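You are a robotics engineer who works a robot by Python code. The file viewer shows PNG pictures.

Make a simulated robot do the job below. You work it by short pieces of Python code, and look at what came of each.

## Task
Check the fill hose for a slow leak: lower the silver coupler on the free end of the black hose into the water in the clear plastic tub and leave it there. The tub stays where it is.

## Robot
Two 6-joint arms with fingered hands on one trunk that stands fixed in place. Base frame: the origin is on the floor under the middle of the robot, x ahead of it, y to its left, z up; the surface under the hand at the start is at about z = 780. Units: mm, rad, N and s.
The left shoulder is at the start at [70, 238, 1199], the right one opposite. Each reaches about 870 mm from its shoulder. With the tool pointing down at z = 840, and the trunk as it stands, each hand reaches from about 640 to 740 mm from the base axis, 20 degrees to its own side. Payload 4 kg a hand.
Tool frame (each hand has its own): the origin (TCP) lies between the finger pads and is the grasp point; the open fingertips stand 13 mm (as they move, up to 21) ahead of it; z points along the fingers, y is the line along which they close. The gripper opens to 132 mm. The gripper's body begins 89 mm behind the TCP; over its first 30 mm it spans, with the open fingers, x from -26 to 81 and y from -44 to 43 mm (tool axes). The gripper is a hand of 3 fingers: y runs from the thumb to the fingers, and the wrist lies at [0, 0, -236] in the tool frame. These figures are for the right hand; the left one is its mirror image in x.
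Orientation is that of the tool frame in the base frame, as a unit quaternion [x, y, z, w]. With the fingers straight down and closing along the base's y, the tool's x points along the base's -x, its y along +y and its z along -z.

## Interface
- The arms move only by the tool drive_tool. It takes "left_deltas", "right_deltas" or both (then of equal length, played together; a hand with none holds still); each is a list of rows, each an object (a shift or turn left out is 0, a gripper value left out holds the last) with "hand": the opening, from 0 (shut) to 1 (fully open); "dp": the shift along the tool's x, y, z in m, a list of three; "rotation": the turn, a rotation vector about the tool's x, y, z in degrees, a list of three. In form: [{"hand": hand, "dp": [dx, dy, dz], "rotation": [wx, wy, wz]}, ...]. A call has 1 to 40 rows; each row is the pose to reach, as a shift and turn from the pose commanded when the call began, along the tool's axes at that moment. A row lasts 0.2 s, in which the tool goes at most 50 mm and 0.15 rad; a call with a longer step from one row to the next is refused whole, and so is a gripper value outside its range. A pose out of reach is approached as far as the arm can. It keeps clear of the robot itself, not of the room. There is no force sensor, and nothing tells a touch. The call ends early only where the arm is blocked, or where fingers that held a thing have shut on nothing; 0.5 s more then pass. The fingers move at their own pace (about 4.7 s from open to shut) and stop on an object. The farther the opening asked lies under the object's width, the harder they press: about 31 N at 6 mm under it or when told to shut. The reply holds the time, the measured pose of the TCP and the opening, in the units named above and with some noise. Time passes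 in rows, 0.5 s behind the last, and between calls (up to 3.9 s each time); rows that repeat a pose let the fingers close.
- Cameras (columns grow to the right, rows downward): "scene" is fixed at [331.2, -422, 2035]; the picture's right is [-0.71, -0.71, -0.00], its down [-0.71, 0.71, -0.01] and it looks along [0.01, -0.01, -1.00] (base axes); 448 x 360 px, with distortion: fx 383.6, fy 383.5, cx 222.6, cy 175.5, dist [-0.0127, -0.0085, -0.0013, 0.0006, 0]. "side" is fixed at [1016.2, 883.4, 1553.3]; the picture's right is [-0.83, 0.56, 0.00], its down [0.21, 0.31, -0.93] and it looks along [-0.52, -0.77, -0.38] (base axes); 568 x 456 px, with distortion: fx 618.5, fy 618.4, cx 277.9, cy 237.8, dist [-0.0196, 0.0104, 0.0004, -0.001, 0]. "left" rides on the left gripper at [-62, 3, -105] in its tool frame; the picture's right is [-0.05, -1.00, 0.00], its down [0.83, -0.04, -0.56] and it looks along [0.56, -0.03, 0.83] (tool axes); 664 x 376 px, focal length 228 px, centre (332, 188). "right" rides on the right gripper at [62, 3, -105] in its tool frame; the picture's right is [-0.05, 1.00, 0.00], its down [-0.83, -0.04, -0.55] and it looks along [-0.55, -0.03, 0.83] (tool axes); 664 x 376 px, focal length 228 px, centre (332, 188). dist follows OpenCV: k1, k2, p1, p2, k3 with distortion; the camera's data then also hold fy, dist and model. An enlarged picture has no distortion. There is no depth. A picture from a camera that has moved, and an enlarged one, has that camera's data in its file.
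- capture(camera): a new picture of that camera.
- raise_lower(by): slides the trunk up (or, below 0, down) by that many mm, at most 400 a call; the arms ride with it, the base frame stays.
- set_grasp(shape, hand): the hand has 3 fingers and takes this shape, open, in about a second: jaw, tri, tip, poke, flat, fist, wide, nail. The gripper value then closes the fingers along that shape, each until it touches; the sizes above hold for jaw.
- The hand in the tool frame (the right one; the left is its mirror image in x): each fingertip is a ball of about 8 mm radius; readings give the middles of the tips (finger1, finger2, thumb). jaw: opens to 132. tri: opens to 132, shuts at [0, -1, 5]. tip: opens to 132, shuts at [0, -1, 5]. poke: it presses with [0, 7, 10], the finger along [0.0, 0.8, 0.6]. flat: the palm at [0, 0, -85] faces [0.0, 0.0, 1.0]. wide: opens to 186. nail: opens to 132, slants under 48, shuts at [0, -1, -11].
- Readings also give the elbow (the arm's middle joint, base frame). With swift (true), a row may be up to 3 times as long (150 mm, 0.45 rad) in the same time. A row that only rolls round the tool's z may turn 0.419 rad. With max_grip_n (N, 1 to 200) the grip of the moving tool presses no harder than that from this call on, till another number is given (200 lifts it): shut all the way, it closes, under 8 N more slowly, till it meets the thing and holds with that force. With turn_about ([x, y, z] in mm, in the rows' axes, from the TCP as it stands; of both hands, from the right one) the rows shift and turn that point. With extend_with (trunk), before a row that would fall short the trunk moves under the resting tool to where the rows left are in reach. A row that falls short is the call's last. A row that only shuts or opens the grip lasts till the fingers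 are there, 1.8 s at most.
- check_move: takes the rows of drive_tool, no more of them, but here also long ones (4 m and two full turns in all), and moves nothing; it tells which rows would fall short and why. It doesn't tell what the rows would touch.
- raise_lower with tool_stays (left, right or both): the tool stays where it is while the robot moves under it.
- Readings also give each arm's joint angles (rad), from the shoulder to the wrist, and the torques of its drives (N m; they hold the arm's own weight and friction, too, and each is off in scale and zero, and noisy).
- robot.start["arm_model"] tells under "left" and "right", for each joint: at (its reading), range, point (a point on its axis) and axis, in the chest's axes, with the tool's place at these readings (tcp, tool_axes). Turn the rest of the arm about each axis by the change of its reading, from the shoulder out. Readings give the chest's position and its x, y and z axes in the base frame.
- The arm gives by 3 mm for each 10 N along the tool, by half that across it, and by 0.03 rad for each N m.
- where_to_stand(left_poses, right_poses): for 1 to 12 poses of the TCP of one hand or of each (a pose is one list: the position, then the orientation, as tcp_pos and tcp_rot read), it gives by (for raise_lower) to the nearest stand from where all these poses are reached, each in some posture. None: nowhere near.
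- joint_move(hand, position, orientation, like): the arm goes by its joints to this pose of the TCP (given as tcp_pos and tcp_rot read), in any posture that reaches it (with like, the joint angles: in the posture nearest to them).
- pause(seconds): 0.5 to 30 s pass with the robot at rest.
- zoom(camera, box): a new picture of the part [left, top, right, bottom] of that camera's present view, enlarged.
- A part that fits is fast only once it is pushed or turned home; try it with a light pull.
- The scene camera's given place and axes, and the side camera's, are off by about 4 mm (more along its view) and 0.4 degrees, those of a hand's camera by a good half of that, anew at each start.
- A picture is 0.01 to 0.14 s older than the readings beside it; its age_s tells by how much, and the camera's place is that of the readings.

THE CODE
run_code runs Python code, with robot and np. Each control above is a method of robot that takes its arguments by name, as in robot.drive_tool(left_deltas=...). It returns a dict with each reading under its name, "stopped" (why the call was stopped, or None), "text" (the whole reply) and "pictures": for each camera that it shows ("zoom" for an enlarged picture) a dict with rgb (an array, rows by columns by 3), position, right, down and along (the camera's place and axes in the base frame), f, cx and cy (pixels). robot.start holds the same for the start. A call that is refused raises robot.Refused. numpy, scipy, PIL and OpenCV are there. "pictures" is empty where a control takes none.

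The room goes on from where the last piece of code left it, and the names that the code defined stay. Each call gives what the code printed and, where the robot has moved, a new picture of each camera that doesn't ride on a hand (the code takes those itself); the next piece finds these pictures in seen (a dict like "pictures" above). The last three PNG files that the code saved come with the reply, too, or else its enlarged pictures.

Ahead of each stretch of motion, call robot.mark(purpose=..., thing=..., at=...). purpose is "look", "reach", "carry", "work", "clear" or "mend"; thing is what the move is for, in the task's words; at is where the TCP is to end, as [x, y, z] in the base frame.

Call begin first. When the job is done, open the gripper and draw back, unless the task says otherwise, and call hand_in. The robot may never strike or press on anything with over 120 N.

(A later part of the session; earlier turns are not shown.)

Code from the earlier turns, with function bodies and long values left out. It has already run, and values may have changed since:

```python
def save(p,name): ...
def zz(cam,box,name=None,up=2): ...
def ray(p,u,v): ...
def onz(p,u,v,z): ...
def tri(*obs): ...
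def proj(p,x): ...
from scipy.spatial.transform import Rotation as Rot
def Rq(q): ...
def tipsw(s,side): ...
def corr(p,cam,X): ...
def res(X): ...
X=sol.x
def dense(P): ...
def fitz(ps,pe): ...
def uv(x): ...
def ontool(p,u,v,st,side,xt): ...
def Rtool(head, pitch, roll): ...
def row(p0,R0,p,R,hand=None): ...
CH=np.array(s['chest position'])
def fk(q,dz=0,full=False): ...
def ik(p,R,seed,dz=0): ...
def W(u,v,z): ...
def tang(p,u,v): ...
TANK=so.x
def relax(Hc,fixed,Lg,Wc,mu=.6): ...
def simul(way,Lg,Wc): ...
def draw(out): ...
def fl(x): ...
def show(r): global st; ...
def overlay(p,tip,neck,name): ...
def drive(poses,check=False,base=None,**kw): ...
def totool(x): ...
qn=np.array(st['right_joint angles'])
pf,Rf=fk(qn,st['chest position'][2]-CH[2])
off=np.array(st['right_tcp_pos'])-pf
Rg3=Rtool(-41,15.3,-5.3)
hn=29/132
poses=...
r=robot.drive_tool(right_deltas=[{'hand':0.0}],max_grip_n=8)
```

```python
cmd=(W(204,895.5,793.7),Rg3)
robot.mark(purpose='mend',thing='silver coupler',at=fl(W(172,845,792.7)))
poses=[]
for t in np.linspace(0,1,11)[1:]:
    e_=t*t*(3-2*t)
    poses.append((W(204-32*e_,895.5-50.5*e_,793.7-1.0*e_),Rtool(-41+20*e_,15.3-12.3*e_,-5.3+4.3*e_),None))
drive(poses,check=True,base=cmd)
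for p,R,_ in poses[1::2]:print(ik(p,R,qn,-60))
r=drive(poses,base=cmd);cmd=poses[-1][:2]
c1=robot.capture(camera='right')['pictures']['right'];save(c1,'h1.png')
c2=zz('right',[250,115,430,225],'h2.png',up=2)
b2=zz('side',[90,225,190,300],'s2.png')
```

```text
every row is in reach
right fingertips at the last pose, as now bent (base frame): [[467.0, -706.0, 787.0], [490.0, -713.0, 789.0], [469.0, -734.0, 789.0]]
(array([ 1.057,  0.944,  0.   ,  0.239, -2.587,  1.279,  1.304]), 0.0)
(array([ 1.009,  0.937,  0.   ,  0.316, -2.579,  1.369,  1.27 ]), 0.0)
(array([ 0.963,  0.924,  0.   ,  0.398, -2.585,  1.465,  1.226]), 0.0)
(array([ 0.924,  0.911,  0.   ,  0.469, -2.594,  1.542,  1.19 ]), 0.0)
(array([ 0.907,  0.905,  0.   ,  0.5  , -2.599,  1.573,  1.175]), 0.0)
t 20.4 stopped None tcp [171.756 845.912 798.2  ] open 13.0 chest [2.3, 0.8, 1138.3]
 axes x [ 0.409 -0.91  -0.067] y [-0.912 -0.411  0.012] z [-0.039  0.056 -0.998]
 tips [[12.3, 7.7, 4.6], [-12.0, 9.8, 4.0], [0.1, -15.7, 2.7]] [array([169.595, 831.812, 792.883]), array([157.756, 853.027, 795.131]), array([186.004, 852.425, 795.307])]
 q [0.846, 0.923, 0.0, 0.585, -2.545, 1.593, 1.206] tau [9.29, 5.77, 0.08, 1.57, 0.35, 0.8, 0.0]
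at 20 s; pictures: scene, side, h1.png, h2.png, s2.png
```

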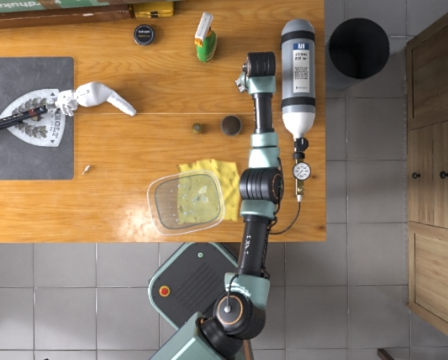

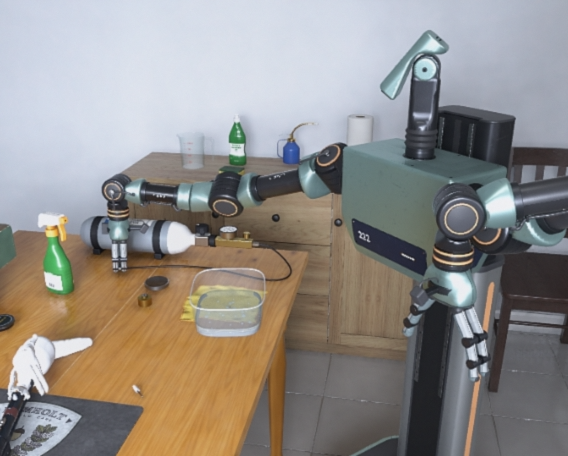

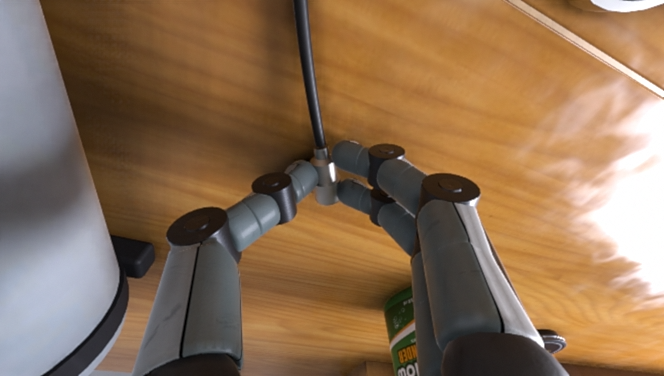

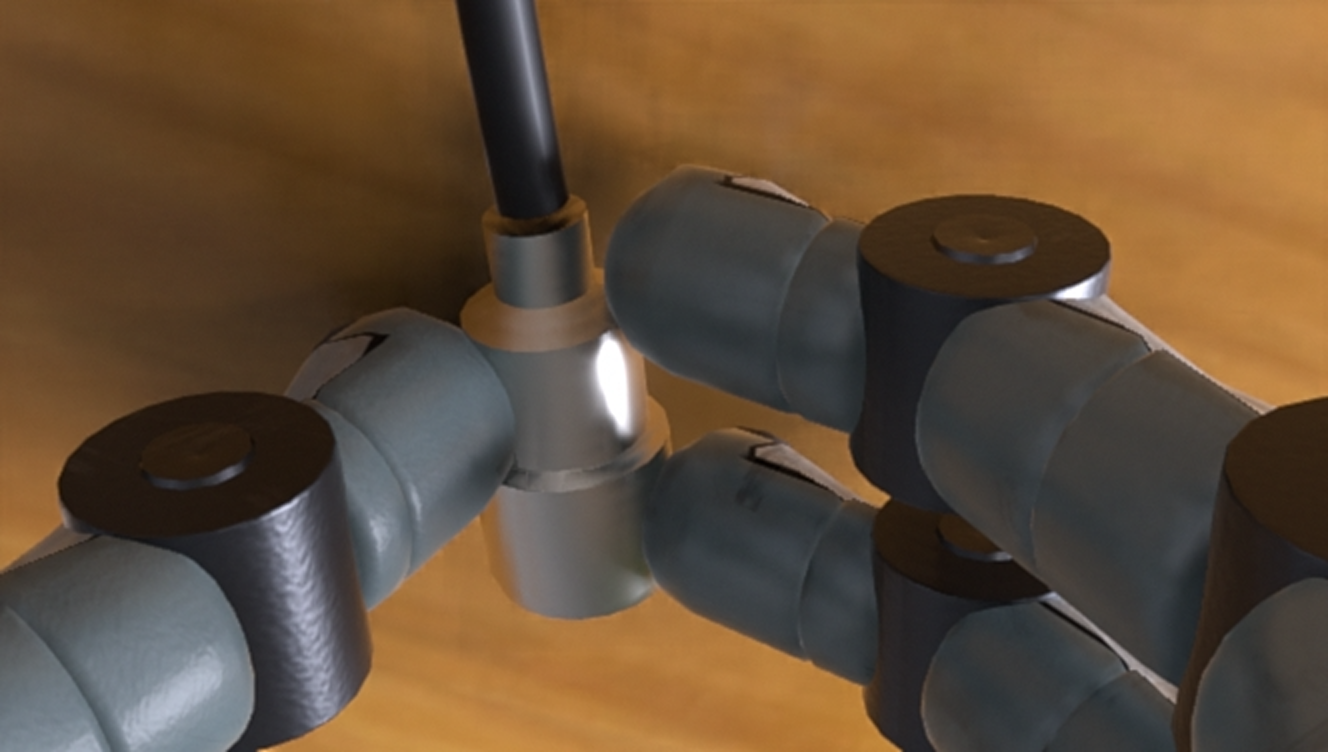

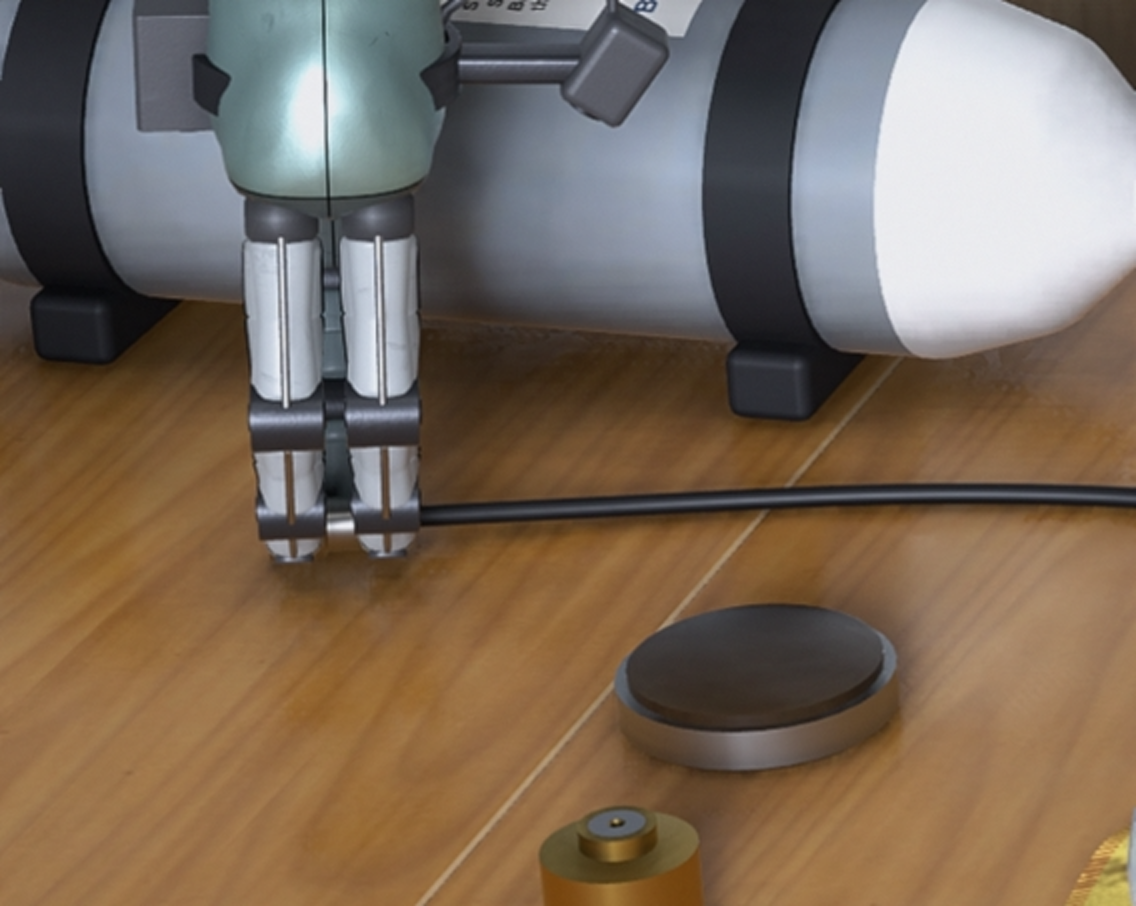

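```python
c3=zz('right',[280,140,390,210],'h3.png',up=2);C3=corr(c3,'right',X);C2=corr(c2,'right',X)
for nm,u,v,wd,dia in (('neck',535,216,106,8.35),('step',573,440,190,17)):
    o,dd=ray(C2,u,v);x=o+dd*(C2['f']*dia/wd)/(dd@C2['along']);print(nm,uv(x),totool(x))
for z in (790.7,793):
  for nm,u,v in (('neck',535,216),('rear',545,310),('step',573,440),('tip',580,570)):print(z,nm,uv(onz(C2,u,v,z)),totool(onz(C2,u,v,z)))
b3=zz('side',[95,250,155,290],'s3.png');B3=corr(b3,'side',X)
print([proj(B3,t) for t in tipsw(st,'right')])
b4=zz('side',[100,215,310,345],'s4.png')
```

```text
neck [181.32  836.913 786.62 ] [12.877 -5.161 10.681]
step [170.307 858.029 783.732] [-10.652  -3.836  15.168]
790.7 neck [181.944 834.913 790.7  ] [14.68  -4.858  6.474]
790.7 rear [178.462 842.387 790.7  ] [ 6.454 -4.756  7.027]
790.7 step [172.017 853.413 790.7  ] [-6.217 -3.413  7.892]
790.7 tip [166.481 866.554 790.7  ] [-20.441  -3.767   8.841]
793 neck [182.296 833.786 793.   ] [15.696 -4.687  4.103]
793 rear [178.889 841.099 793.   ] [ 7.647 -4.587  4.643]
793 step [172.582 851.889 793.   ] [-4.753 -3.273  5.49 ]
793 tip [167.164 864.748 793.   ] [-18.672  -3.62    6.419]
[array([544.612, 435.399]), array([380.212, 443.443]), array([461.558, 366.379])]
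at 20 s; pictures: h3.png, s3.png, s4.png
```

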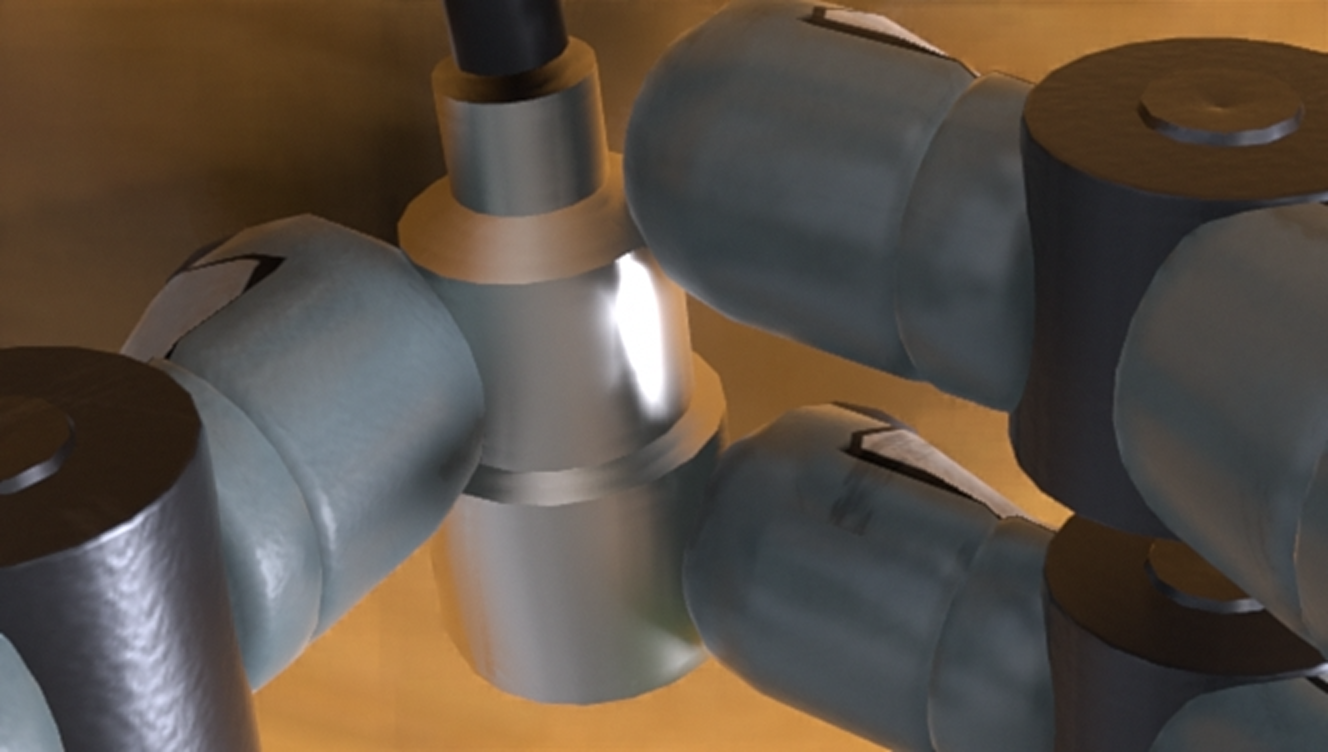

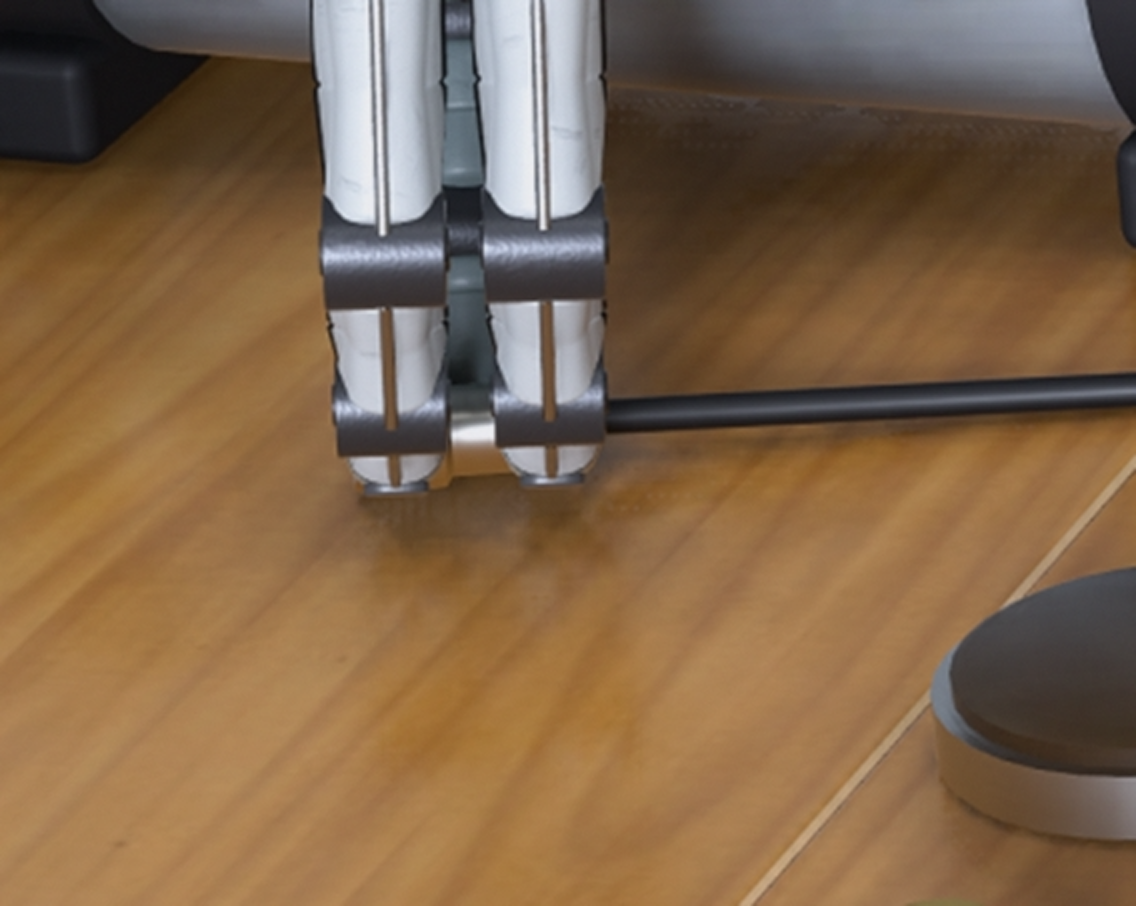

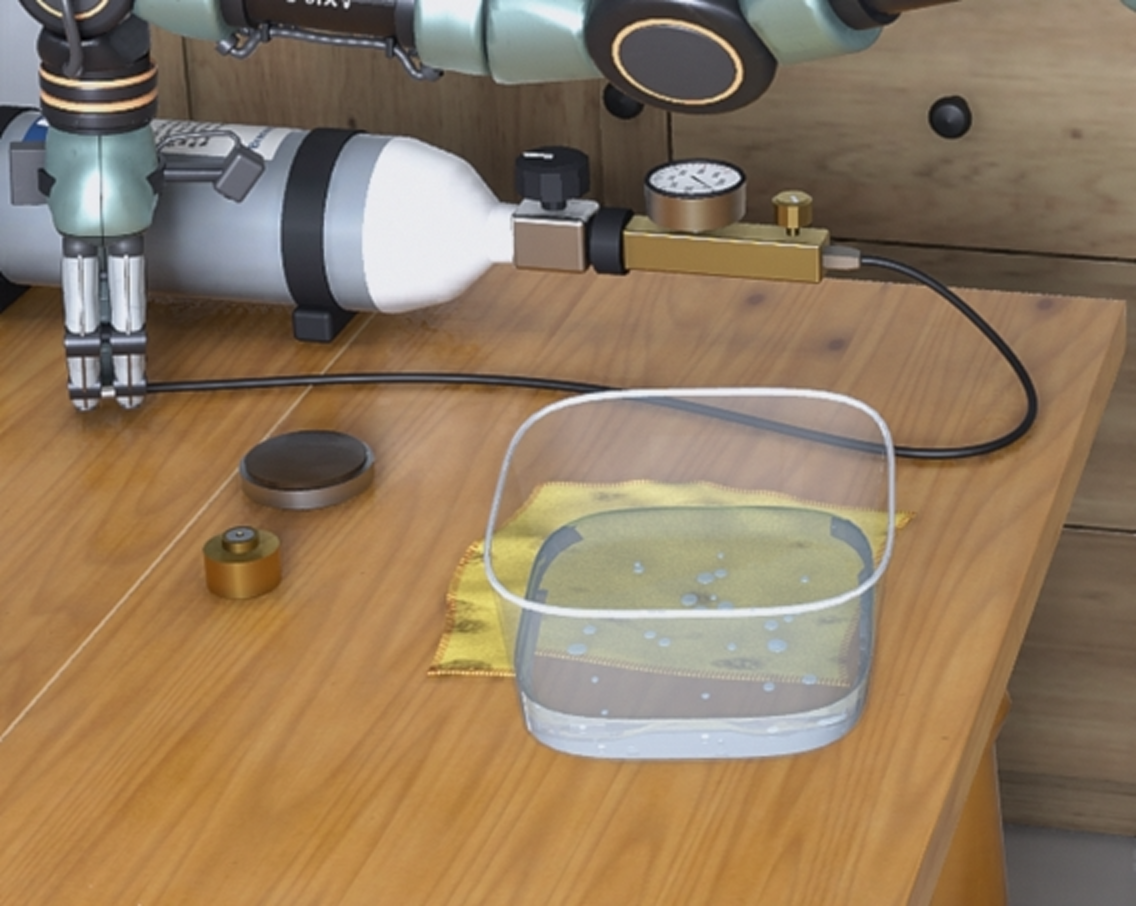

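```python
robot.mark(purpose='mend',thing='silver coupler',at=fl(W(174,850,793.5)))
Rg4=Rtool(-20,1,-1.5)
poses=[(W(172.5,845.5,794),Rtool(-21,2.6,-1),13/132),(W(173,846.5,794.5),Rtool(-20.7,2,-1.2),19/132),(W(173.7,848.5,794.2),Rtool(-20.3,1.4,-1.4),23/132),(W(174,850,793.5),Rg4,23/132)]
drive(poses,check=True,base=cmd)
r=drive(poses,base=cmd);cmd=poses[-1][:2]
c2=zz('right',[250,115,430,225],'h2.png',up=2)
b3=zz('side',[95,250,155,290],'s3.png')
```

```text
every row is in reach
right fingertips at the last pose, as now bent (base frame): [[469.0, -712.0, 788.0], [492.0, -718.0, 790.0], [472.0, -738.0, 790.0]]
t 21.7 stopped None tcp [174.585 847.609 793.8  ] open 23.6 chest [2.3, -0.9, 1136.9]
 axes x [ 0.429 -0.903 -0.025] y [-0.903 -0.429  0.029] z [-0.037  0.011 -0.999]
 tips [[12.6, 14.0, 5.1], [-12.0, 15.2, 3.9], [-0.3, -22.8, 2.2]] [array([167.161, 830.274, 788.785]), array([155.575, 851.962, 790.646]), array([194.956, 857.692, 790.954])]
 q [1.185, 0.876, 0.0, 0.159, -2.808, 1.471, 1.045] tau [12.24, 4.19, 0.07, 4.96, -0.12, 0.12, 0.04]
at 22 s; pictures: scene, side, h2.png, s3.png
```

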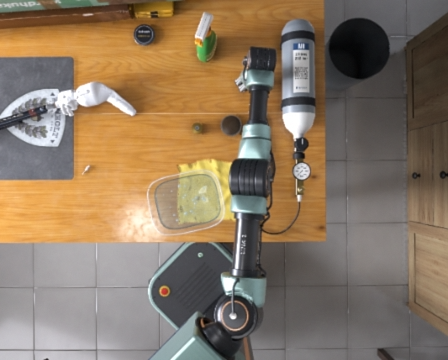

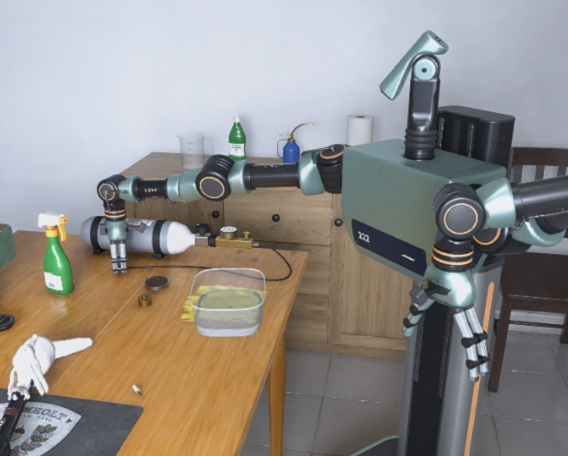

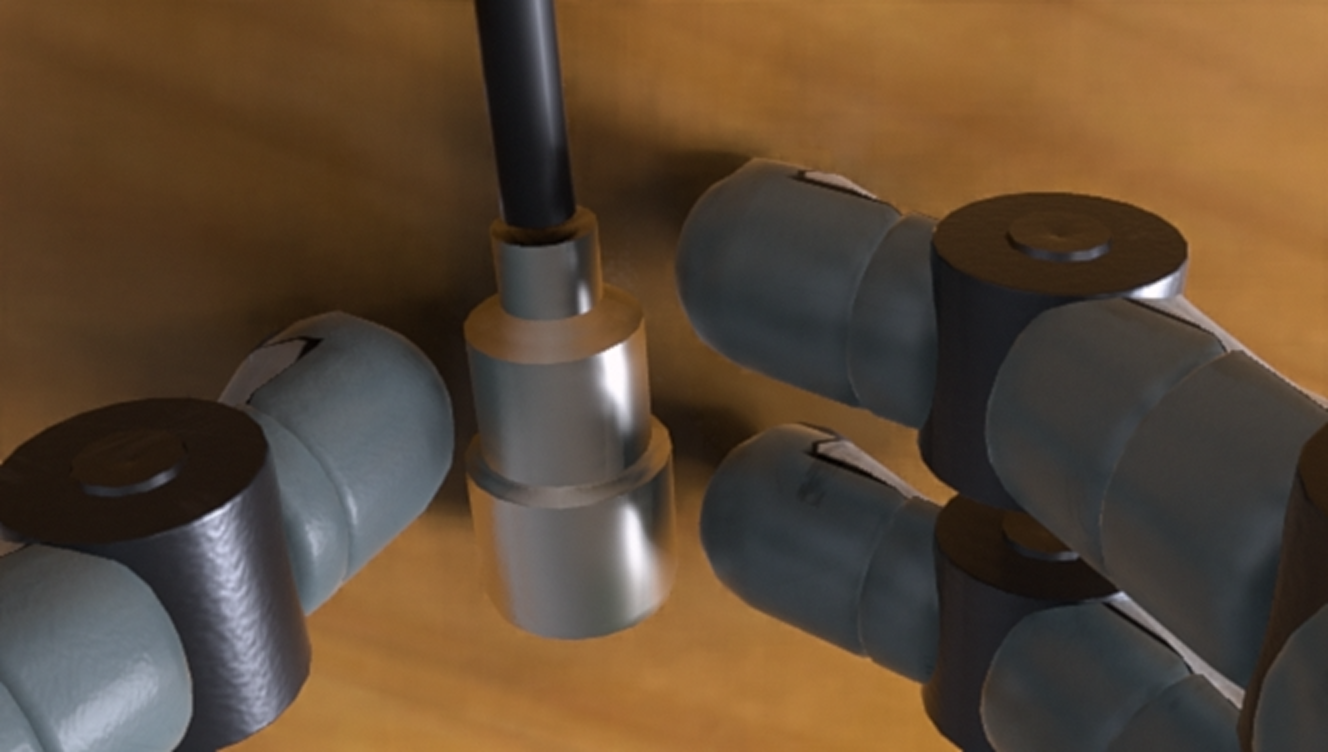

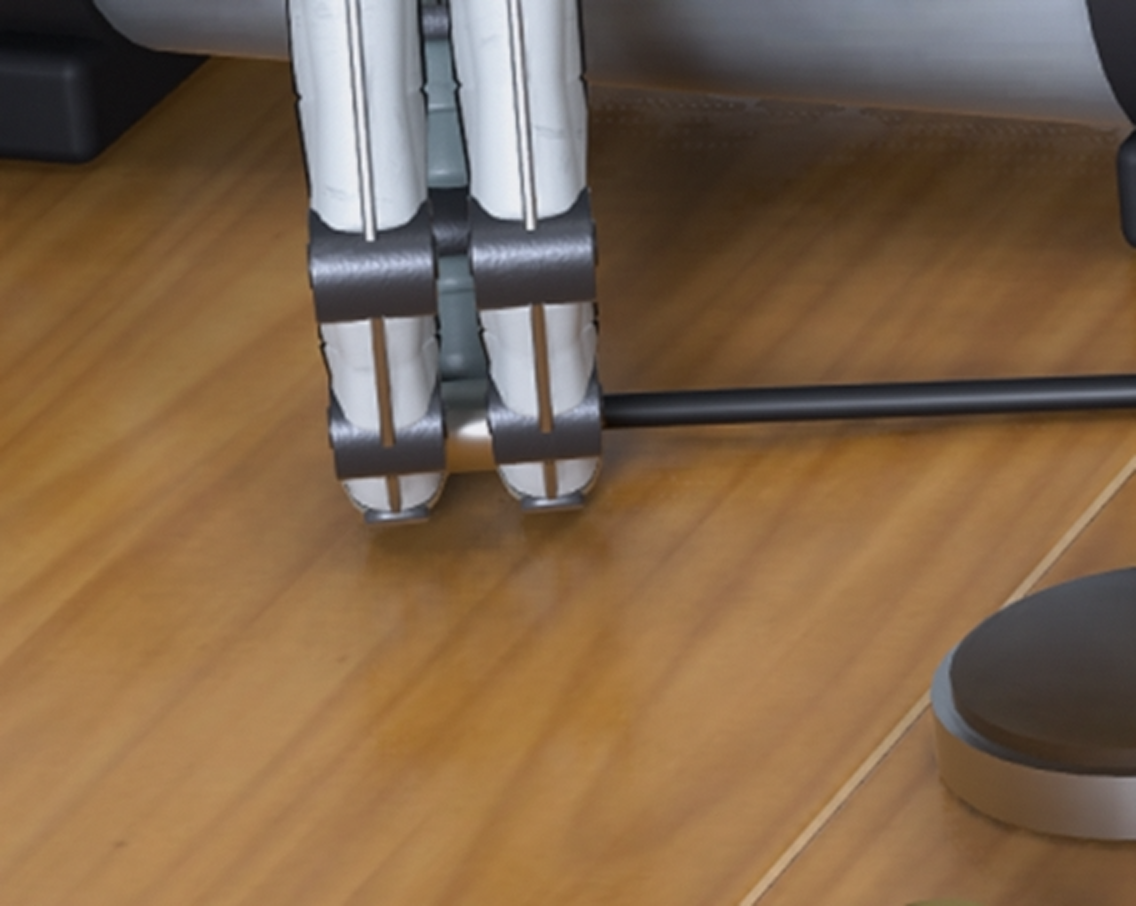

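```python
Rg5=Rtool(-20,2,-2.3)
poses=[(W(174,849.5,792.2),Rg5,18/132),(W(174,849.5,792.2),Rg5,0)]
r=drive(poses,base=cmd,max_grip_n=10);cmd=poses[-1][:2]
c2=zz('right',[250,115,430,225],'h2.png',up=2)
b3=zz('side',[95,250,155,290],'s3.png')
```

```text
t 23.0 stopped None tcp [174.868 847.892 795.8  ] open 10.9 chest [1.9, -1.1, 1136.7]
 axes x [ 0.428 -0.903 -0.039] y [-0.902 -0.43   0.035] z [-0.048  0.02  -0.999]
 tips [[12.2, 8.6, 5.0], [-12.5, 9.9, 4.5], [-0.4, -17.5, 4.0]] [array([172.091, 833.282, 790.638]), array([160.364, 855.014, 792.136]), array([190.295, 855.849, 791.207])]
 q [1.028, 0.895, 0.0, 0.358, -2.676, 1.548, 1.093] tau [11.04, 4.43, 0.01, 3.19, 0.43, 0.37, 0.04]
at 23 s; pictures: scene, side, h2.png, s3.png
```

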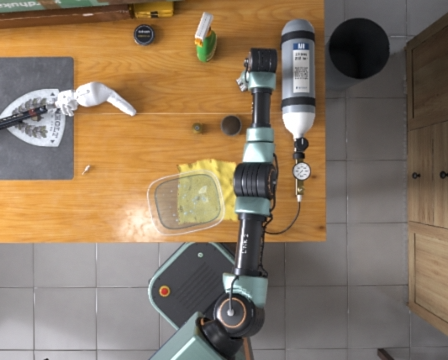

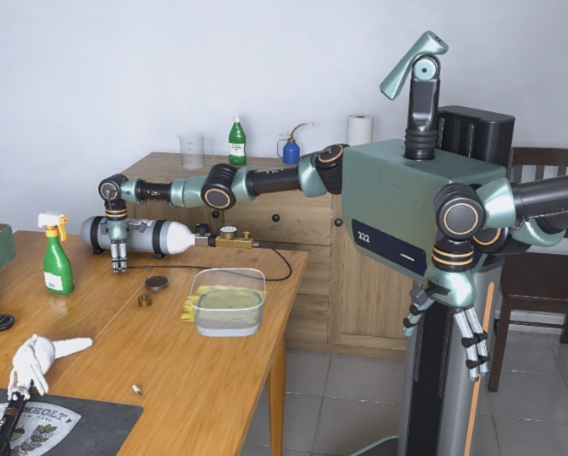

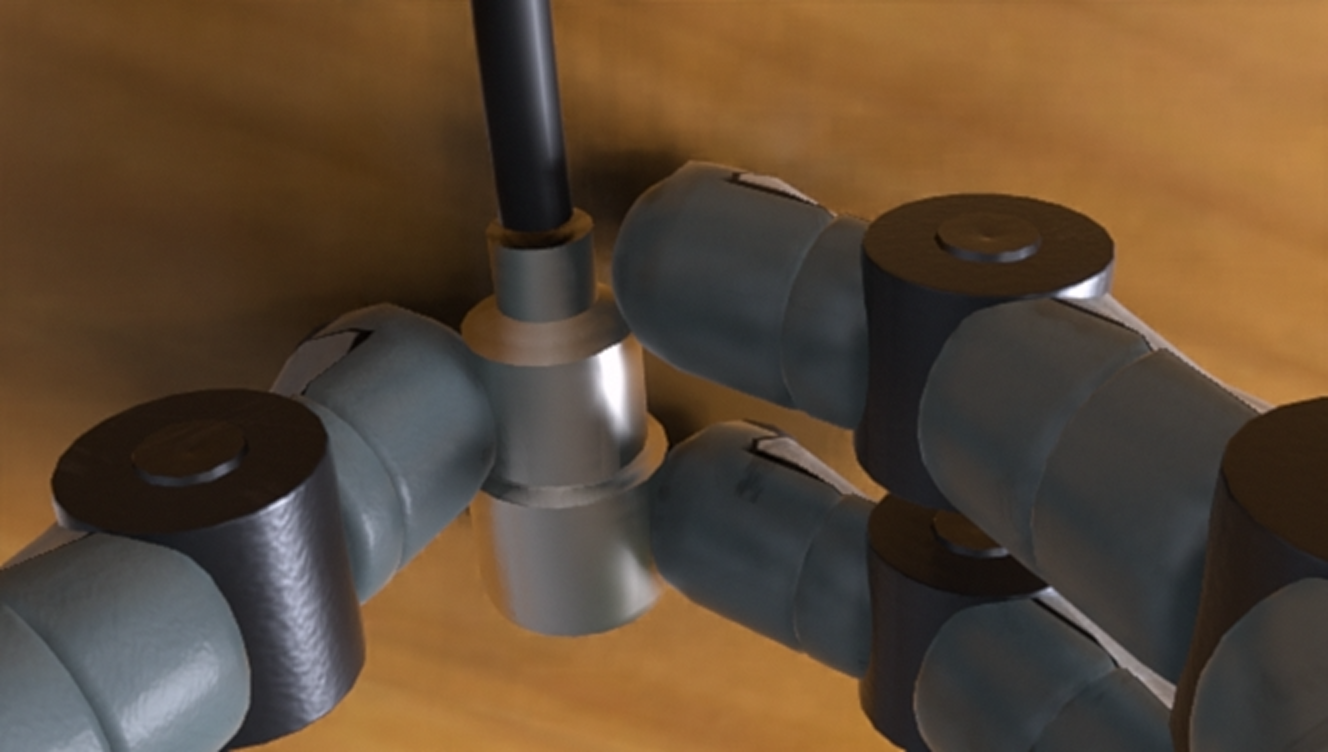

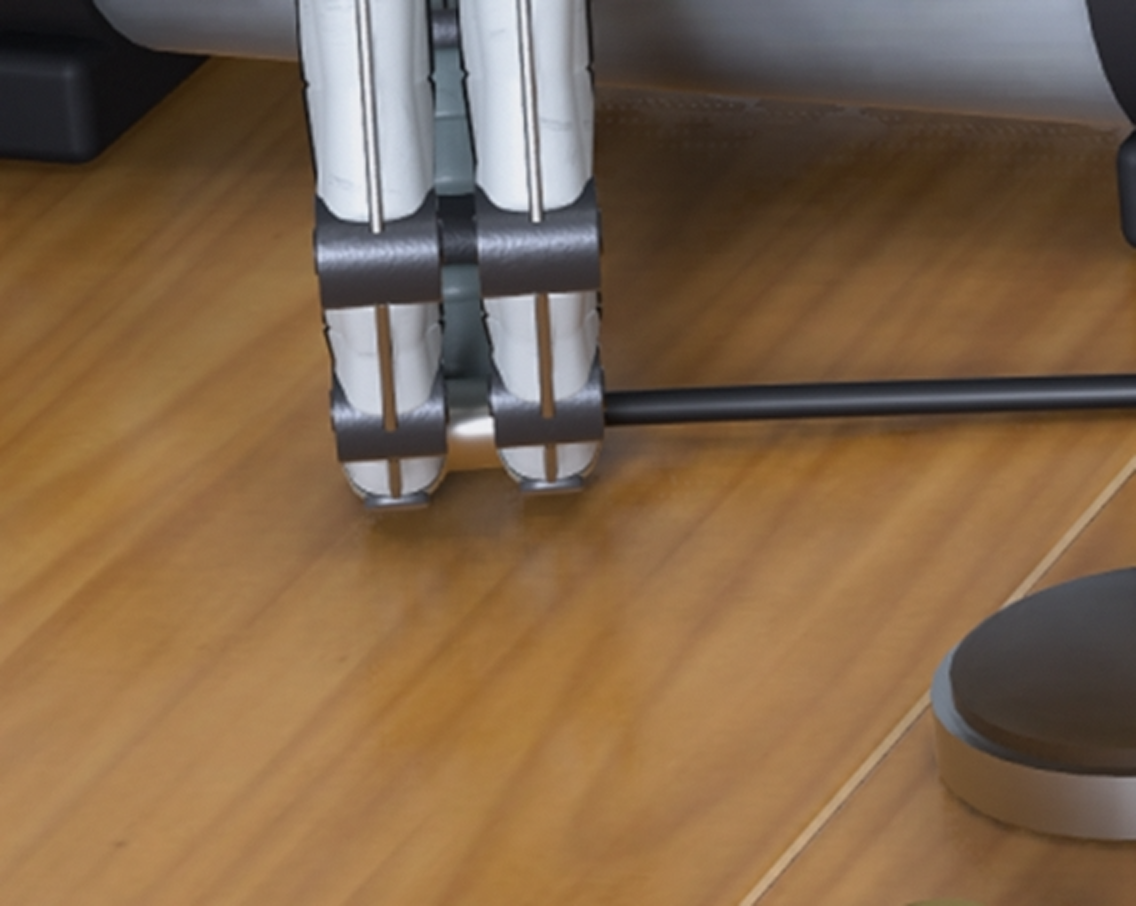

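```python
robot.mark(purpose='carry',thing='silver coupler',at=fl(W(-45,460,802)))
poses=[(W(174,849,797),Rg5,None),(W(174,848,804),Rg5,None),(W(173.5,846,812),Rtool(-19,2,-2),None),(W(172.5,843,820),Rtool(-18,2,-1.5),None)]
r=drive(poses,base=cmd);cmd=poses[-1][:2]
c2=zz('right',[250,115,430,225],'h2.png',up=2)
b3=zz('side',[95,240,155,290],'s3.png')
```

```text
t 24.5 stopped stopped in row 4 (right hand): the held thing left the tool; the commanded pose is now the measured one tcp [170.625 838.558 819.3  ] open 0.0 chest [2.4, -1.4, 1136.7]
 axes x [ 0.459 -0.887 -0.04 ] y [-0.887 -0.46   0.028] z [-0.044  0.023 -0.999]
 tips [[11.9, 4.1, 5.3], [-11.5, 4.6, 5.1], [0.3, -9.1, 3.4]] [array([172.22 , 826.229, 813.646]), array([161.039, 846.76 , 814.798]), array([178.688, 842.558, 815.633])]
 q [0.853, 0.946, 0.0, 0.642, -2.529, 1.688, 1.168] tau [12.39, 9.45, -0.13, 4.11, -0.11, 0.05, -0.04]
at 24 s; pictures: scene, side, h2.png, s3.png
```

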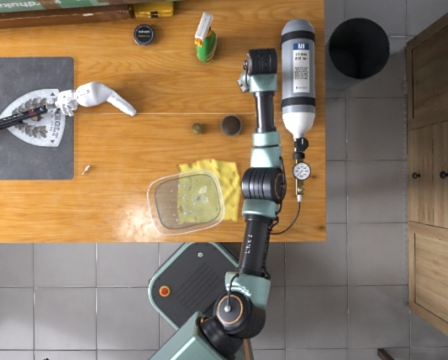

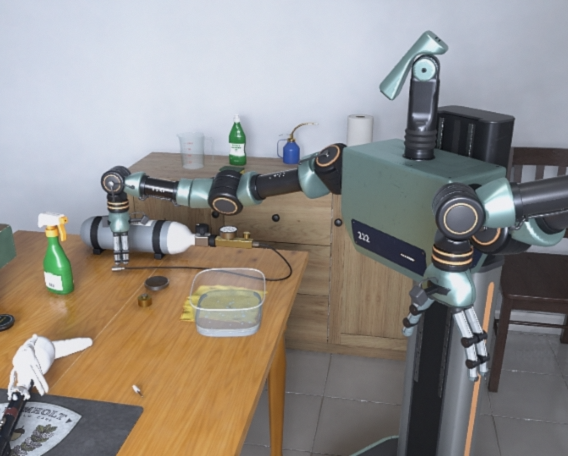

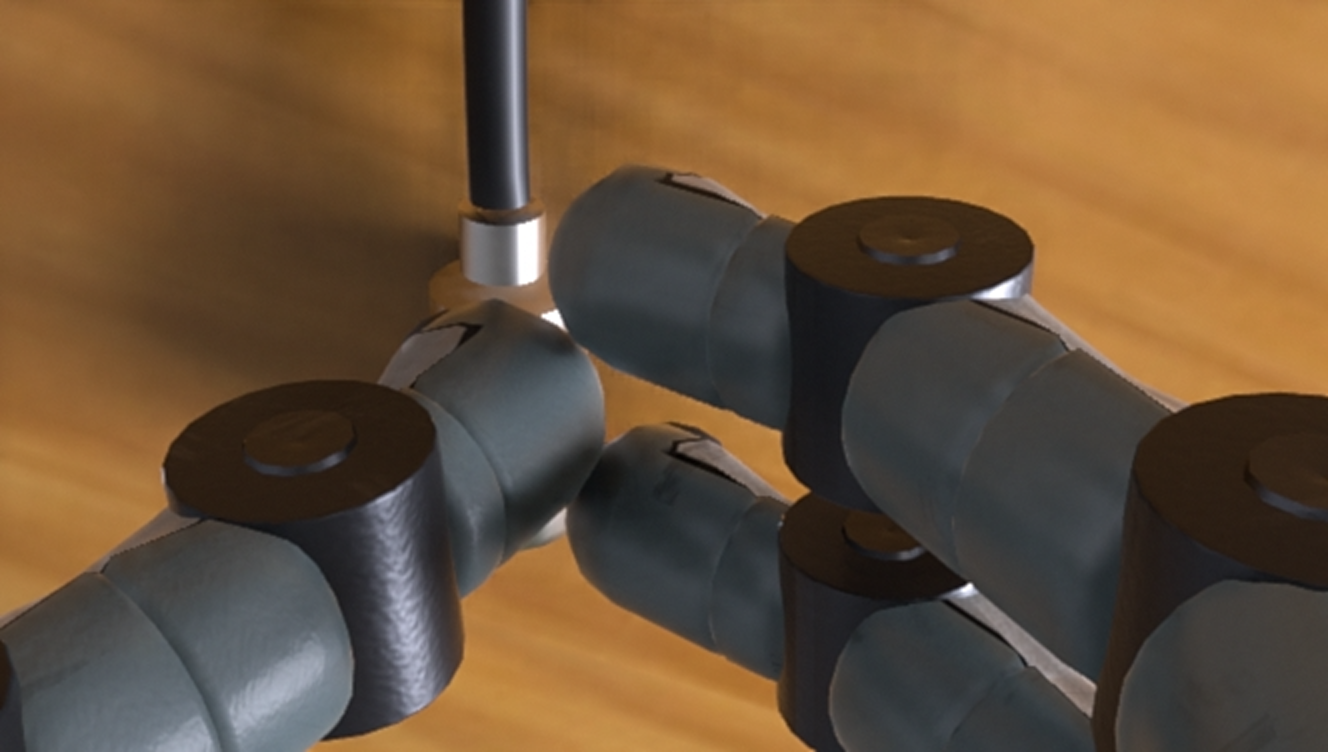

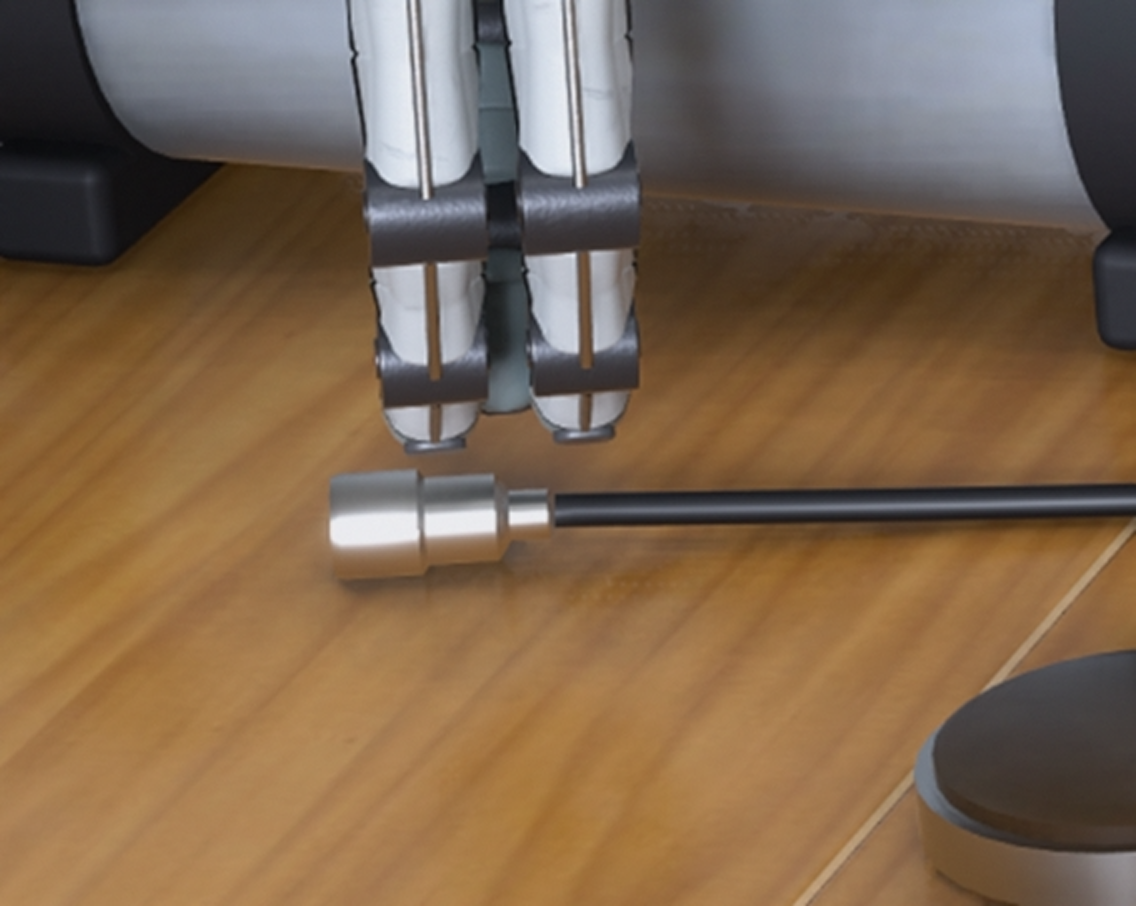

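```python
C2=corr(c2,'right',X);B3=corr(b3,'side',X)
n2=tri((C2,503,208),(B3,551,513));print('neck',uv(n2[0]),n2[1])
robot.mark(purpose='mend',thing='silver coupler',at=fl(W(174,851,780)))
r=robot.set_grasp(shape='nail',hand='right');show(r)
c1=robot.capture(camera='right')['pictures']['right'];save(c1,'h1.png')
c2=zz('right',[270,130,380,210],'h2.png',up=2)
b3=zz('side',[80,215,170,295],'s3.png')
```

```text
neck [181.201 837.17  789.979] [0.9, 0.9]
t 25.4 stopped None tcp [170.696 838.629 819.4  ] open 123.8 chest [2.3, -1.4, 1136.7]
 axes x [ 0.459 -0.887 -0.04 ] y [-0.887 -0.46   0.028] z [-0.044  0.023 -0.999]
 tips [[11.3, 70.1, 6.2], [-12.2, 70.2, 6.9], [0.3, -70.8, 6.6]] [array([113.418, 796.464, 814.75 ]), array([102.507, 817.288, 814.996]), array([233.361, 871.11 , 810.781])]
 q [0.853, 0.946, 0.0, 0.641, -2.531, 1.686, 1.166] tau [11.73, 8.91, -0.12, 4.37, -0.03, 0.1, 0.05]
at 25 s; pictures: scene, side, h1.png, h2.png, s3.png
```

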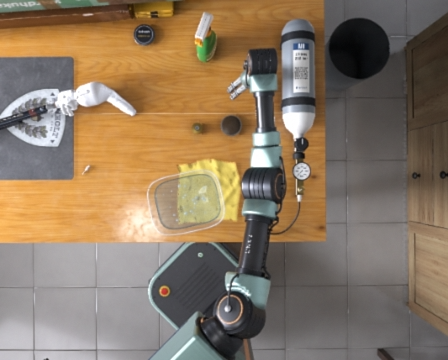

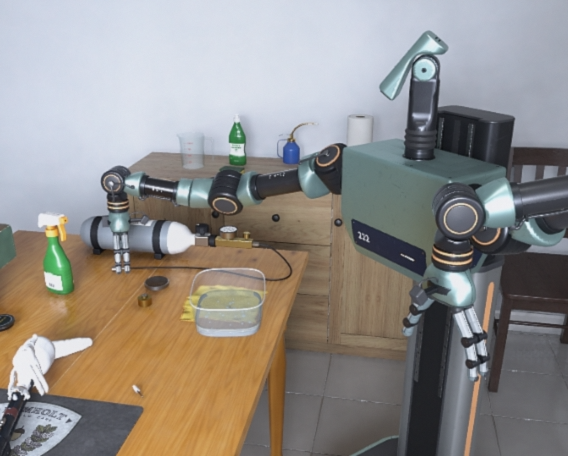

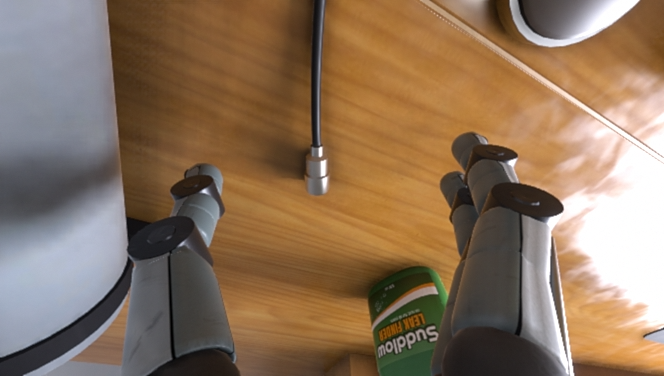

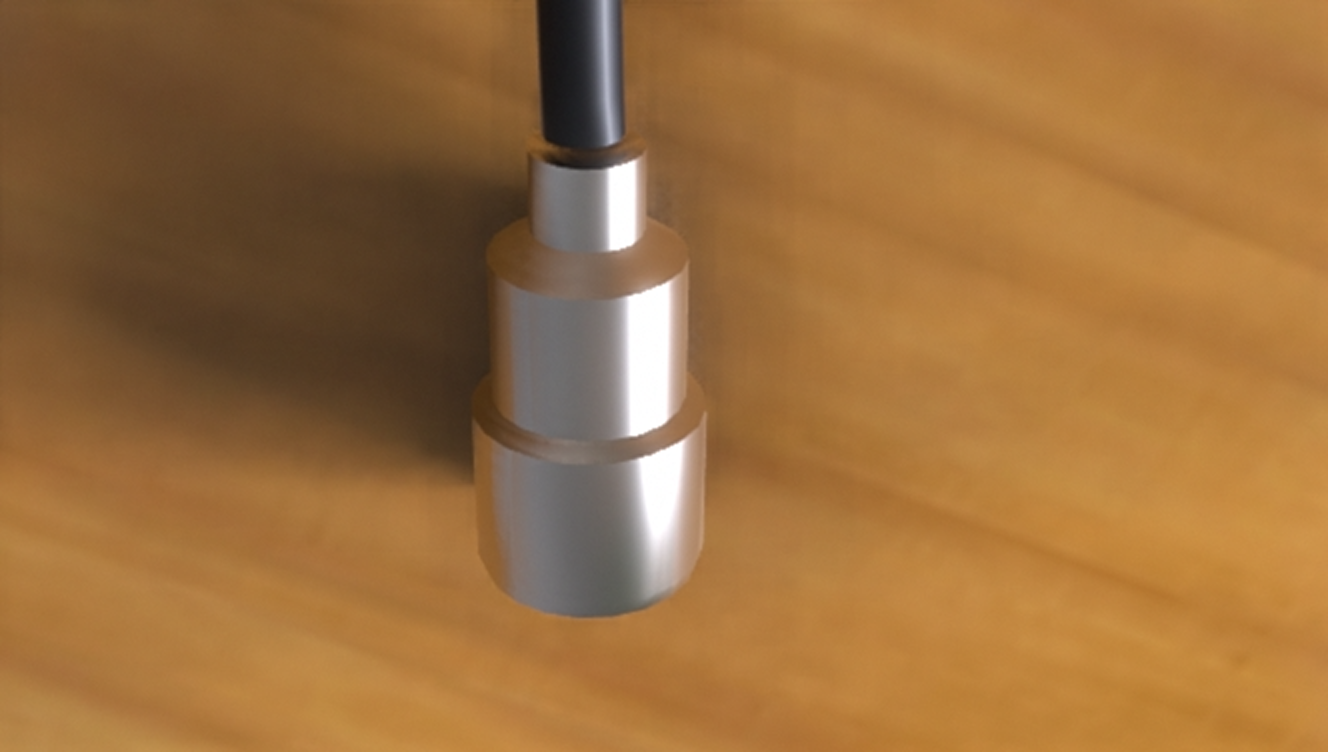

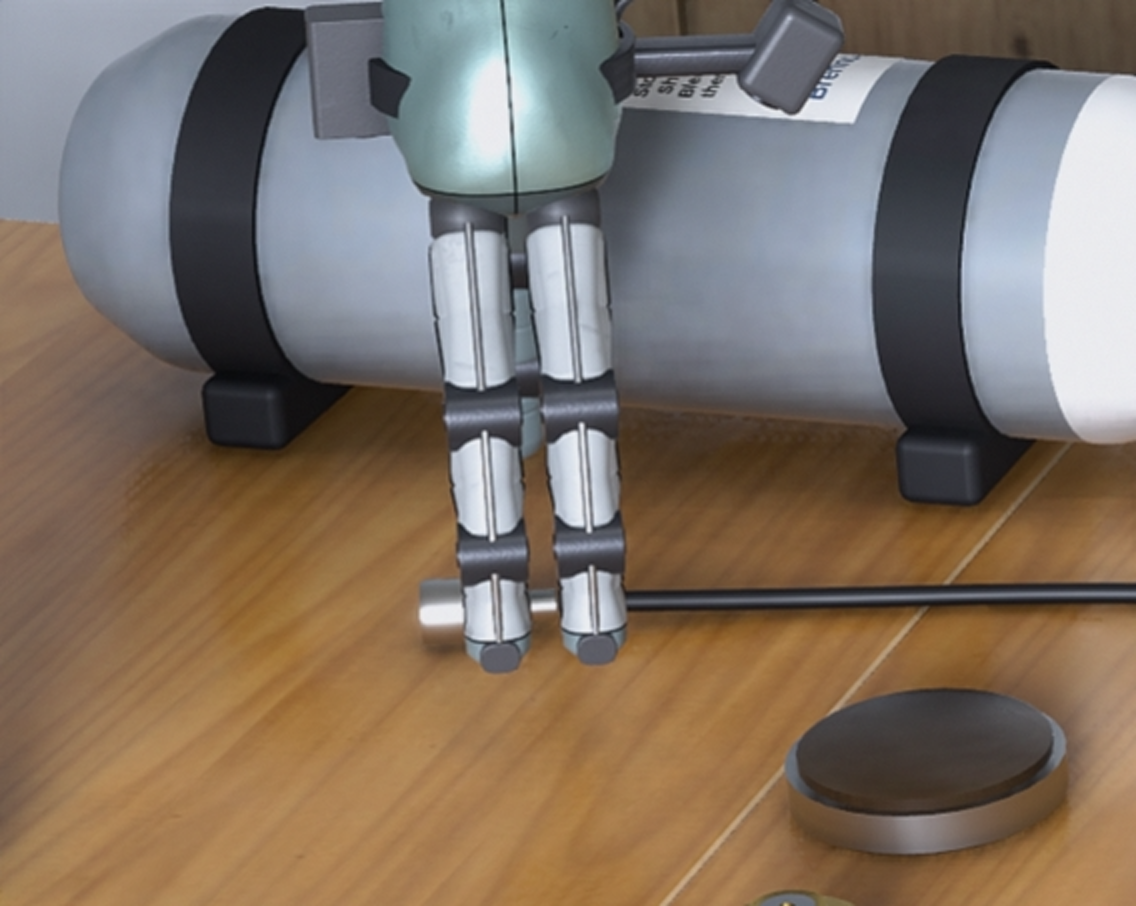

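```python
C2=corr(c2,'right',X)
CP={nm:onz(C2,u,v,789.5) for nm,u,v in (('neck',587,148),('rear',588,257),('step',590,411),('tip',591,552))}
for nm in CP:print(nm,uv(CP[nm]))
ax=CP['tip']-CP['neck'];hd=np.degrees(np.arctan2(ax[1],ax[0]));print(np.linalg.norm(ax),hd);ax/=np.linalg.norm(ax)
gp=CP['step']-ax*2.0
robot.mark(purpose='mend',thing='silver coupler',at=fl([gp[0],gp[1],780]))
r=robot.raise_lower(by=-80,tool_stays='right');show(r)
p0=np.array(st['right_tcp_pos']);R0=Rq(st['right_tcp_rot'])
Rn=Rtool(hd,0.5,0);p1=np.array([gp[0],gp[1],812])
print(ik(np.array([gp[0],gp[1],778]),Rn,st['right_joint angles'],st['chest position'][2]-CH[2]))
def slerp(Ra,Rb,t): return Ra@Rot.from_rotvec(t*Rot.from_matrix(Ra.T@Rb).as_rotvec()).as_matrix()
poses=[(p0+(p1-p0)*t,slerp(R0,Rn,t),(126-99*t)/132) for t in np.linspace(0,1,19)[1:]]
drive(poses,check=True)
r=drive(poses);cmd=poses[-1][:2]
c1=robot.capture(camera='right')['pictures']['right'];save(c1,'h1.png')
c2=zz('right',[230,105,450,250],'h2.png',up=2)
b3=zz('side',[95,240,155,290],'s3.png')
```

```text
neck [180.652 838.497 789.5  ]
rear [177.483 846.075 789.5  ]
step [172.589 857.668 789.5  ]
tip [167.722 869.359 789.5  ]
33.46100575397443 -22.268021371941042
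t 27.3 stopped None tcp [171.403 838.204 821.6  ] open 131.0 chest [1.4, 0.1, 1058.3]
 axes x [ 0.459 -0.887 -0.04 ] y [-0.887 -0.46   0.028] z [-0.044  0.023 -0.999]
 tips [[11.7, 72.7, 5.0], [-12.4, 73.7, 5.6], [0.3, -75.1, 4.2]] [array([112.055, 794.461, 818.206]), array([100.074, 815.4  , 818.602]), array([237.988, 872.611, 815.255])]
 q [0.986, 0.976, 0.0, 0.716, -2.595, 1.862, 1.171] tau [11.6, 7.37, 0.07, 4.17, -0.01, -0.01, 0.01]
(array([ 1.214,  0.885,  0.   ,  0.322, -2.862,  1.644,  1.131]), 2.6)
every row is in reach
right fingertips at the last pose, as now bent (base frame): [[499.0, -656.0, 805.0], [522.0, -664.0, 805.0], [454.0, -798.0, 806.0]]
t 31.5 stopped None tcp [173.029 855.104 811.   ] open 27.7 chest [1.6, 0.2, 1058.3]
 axes x [ 0.392 -0.92  -0.014] y [-0.92  -0.392  0.003] z [-0.008  0.012 -1.   ]
 tips [[12.0, 19.8, -11.0], [-11.8, 20.5, -10.8], [-0.1, -24.0, -11.2]] [array([159.61 , 836.171, 821.887]), array([149.629, 857.789, 822.016]), array([195.153, 864.482, 822.136])]
 q [1.225, 0.901, 0.0, 0.408, -2.859, 1.742, 1.133] tau [12.79, 4.13, 0.19, 5.22, -0.01, 0.08, 0.03]
at 32 s; pictures: scene, side, h1.png, h2.png, s3.png
```

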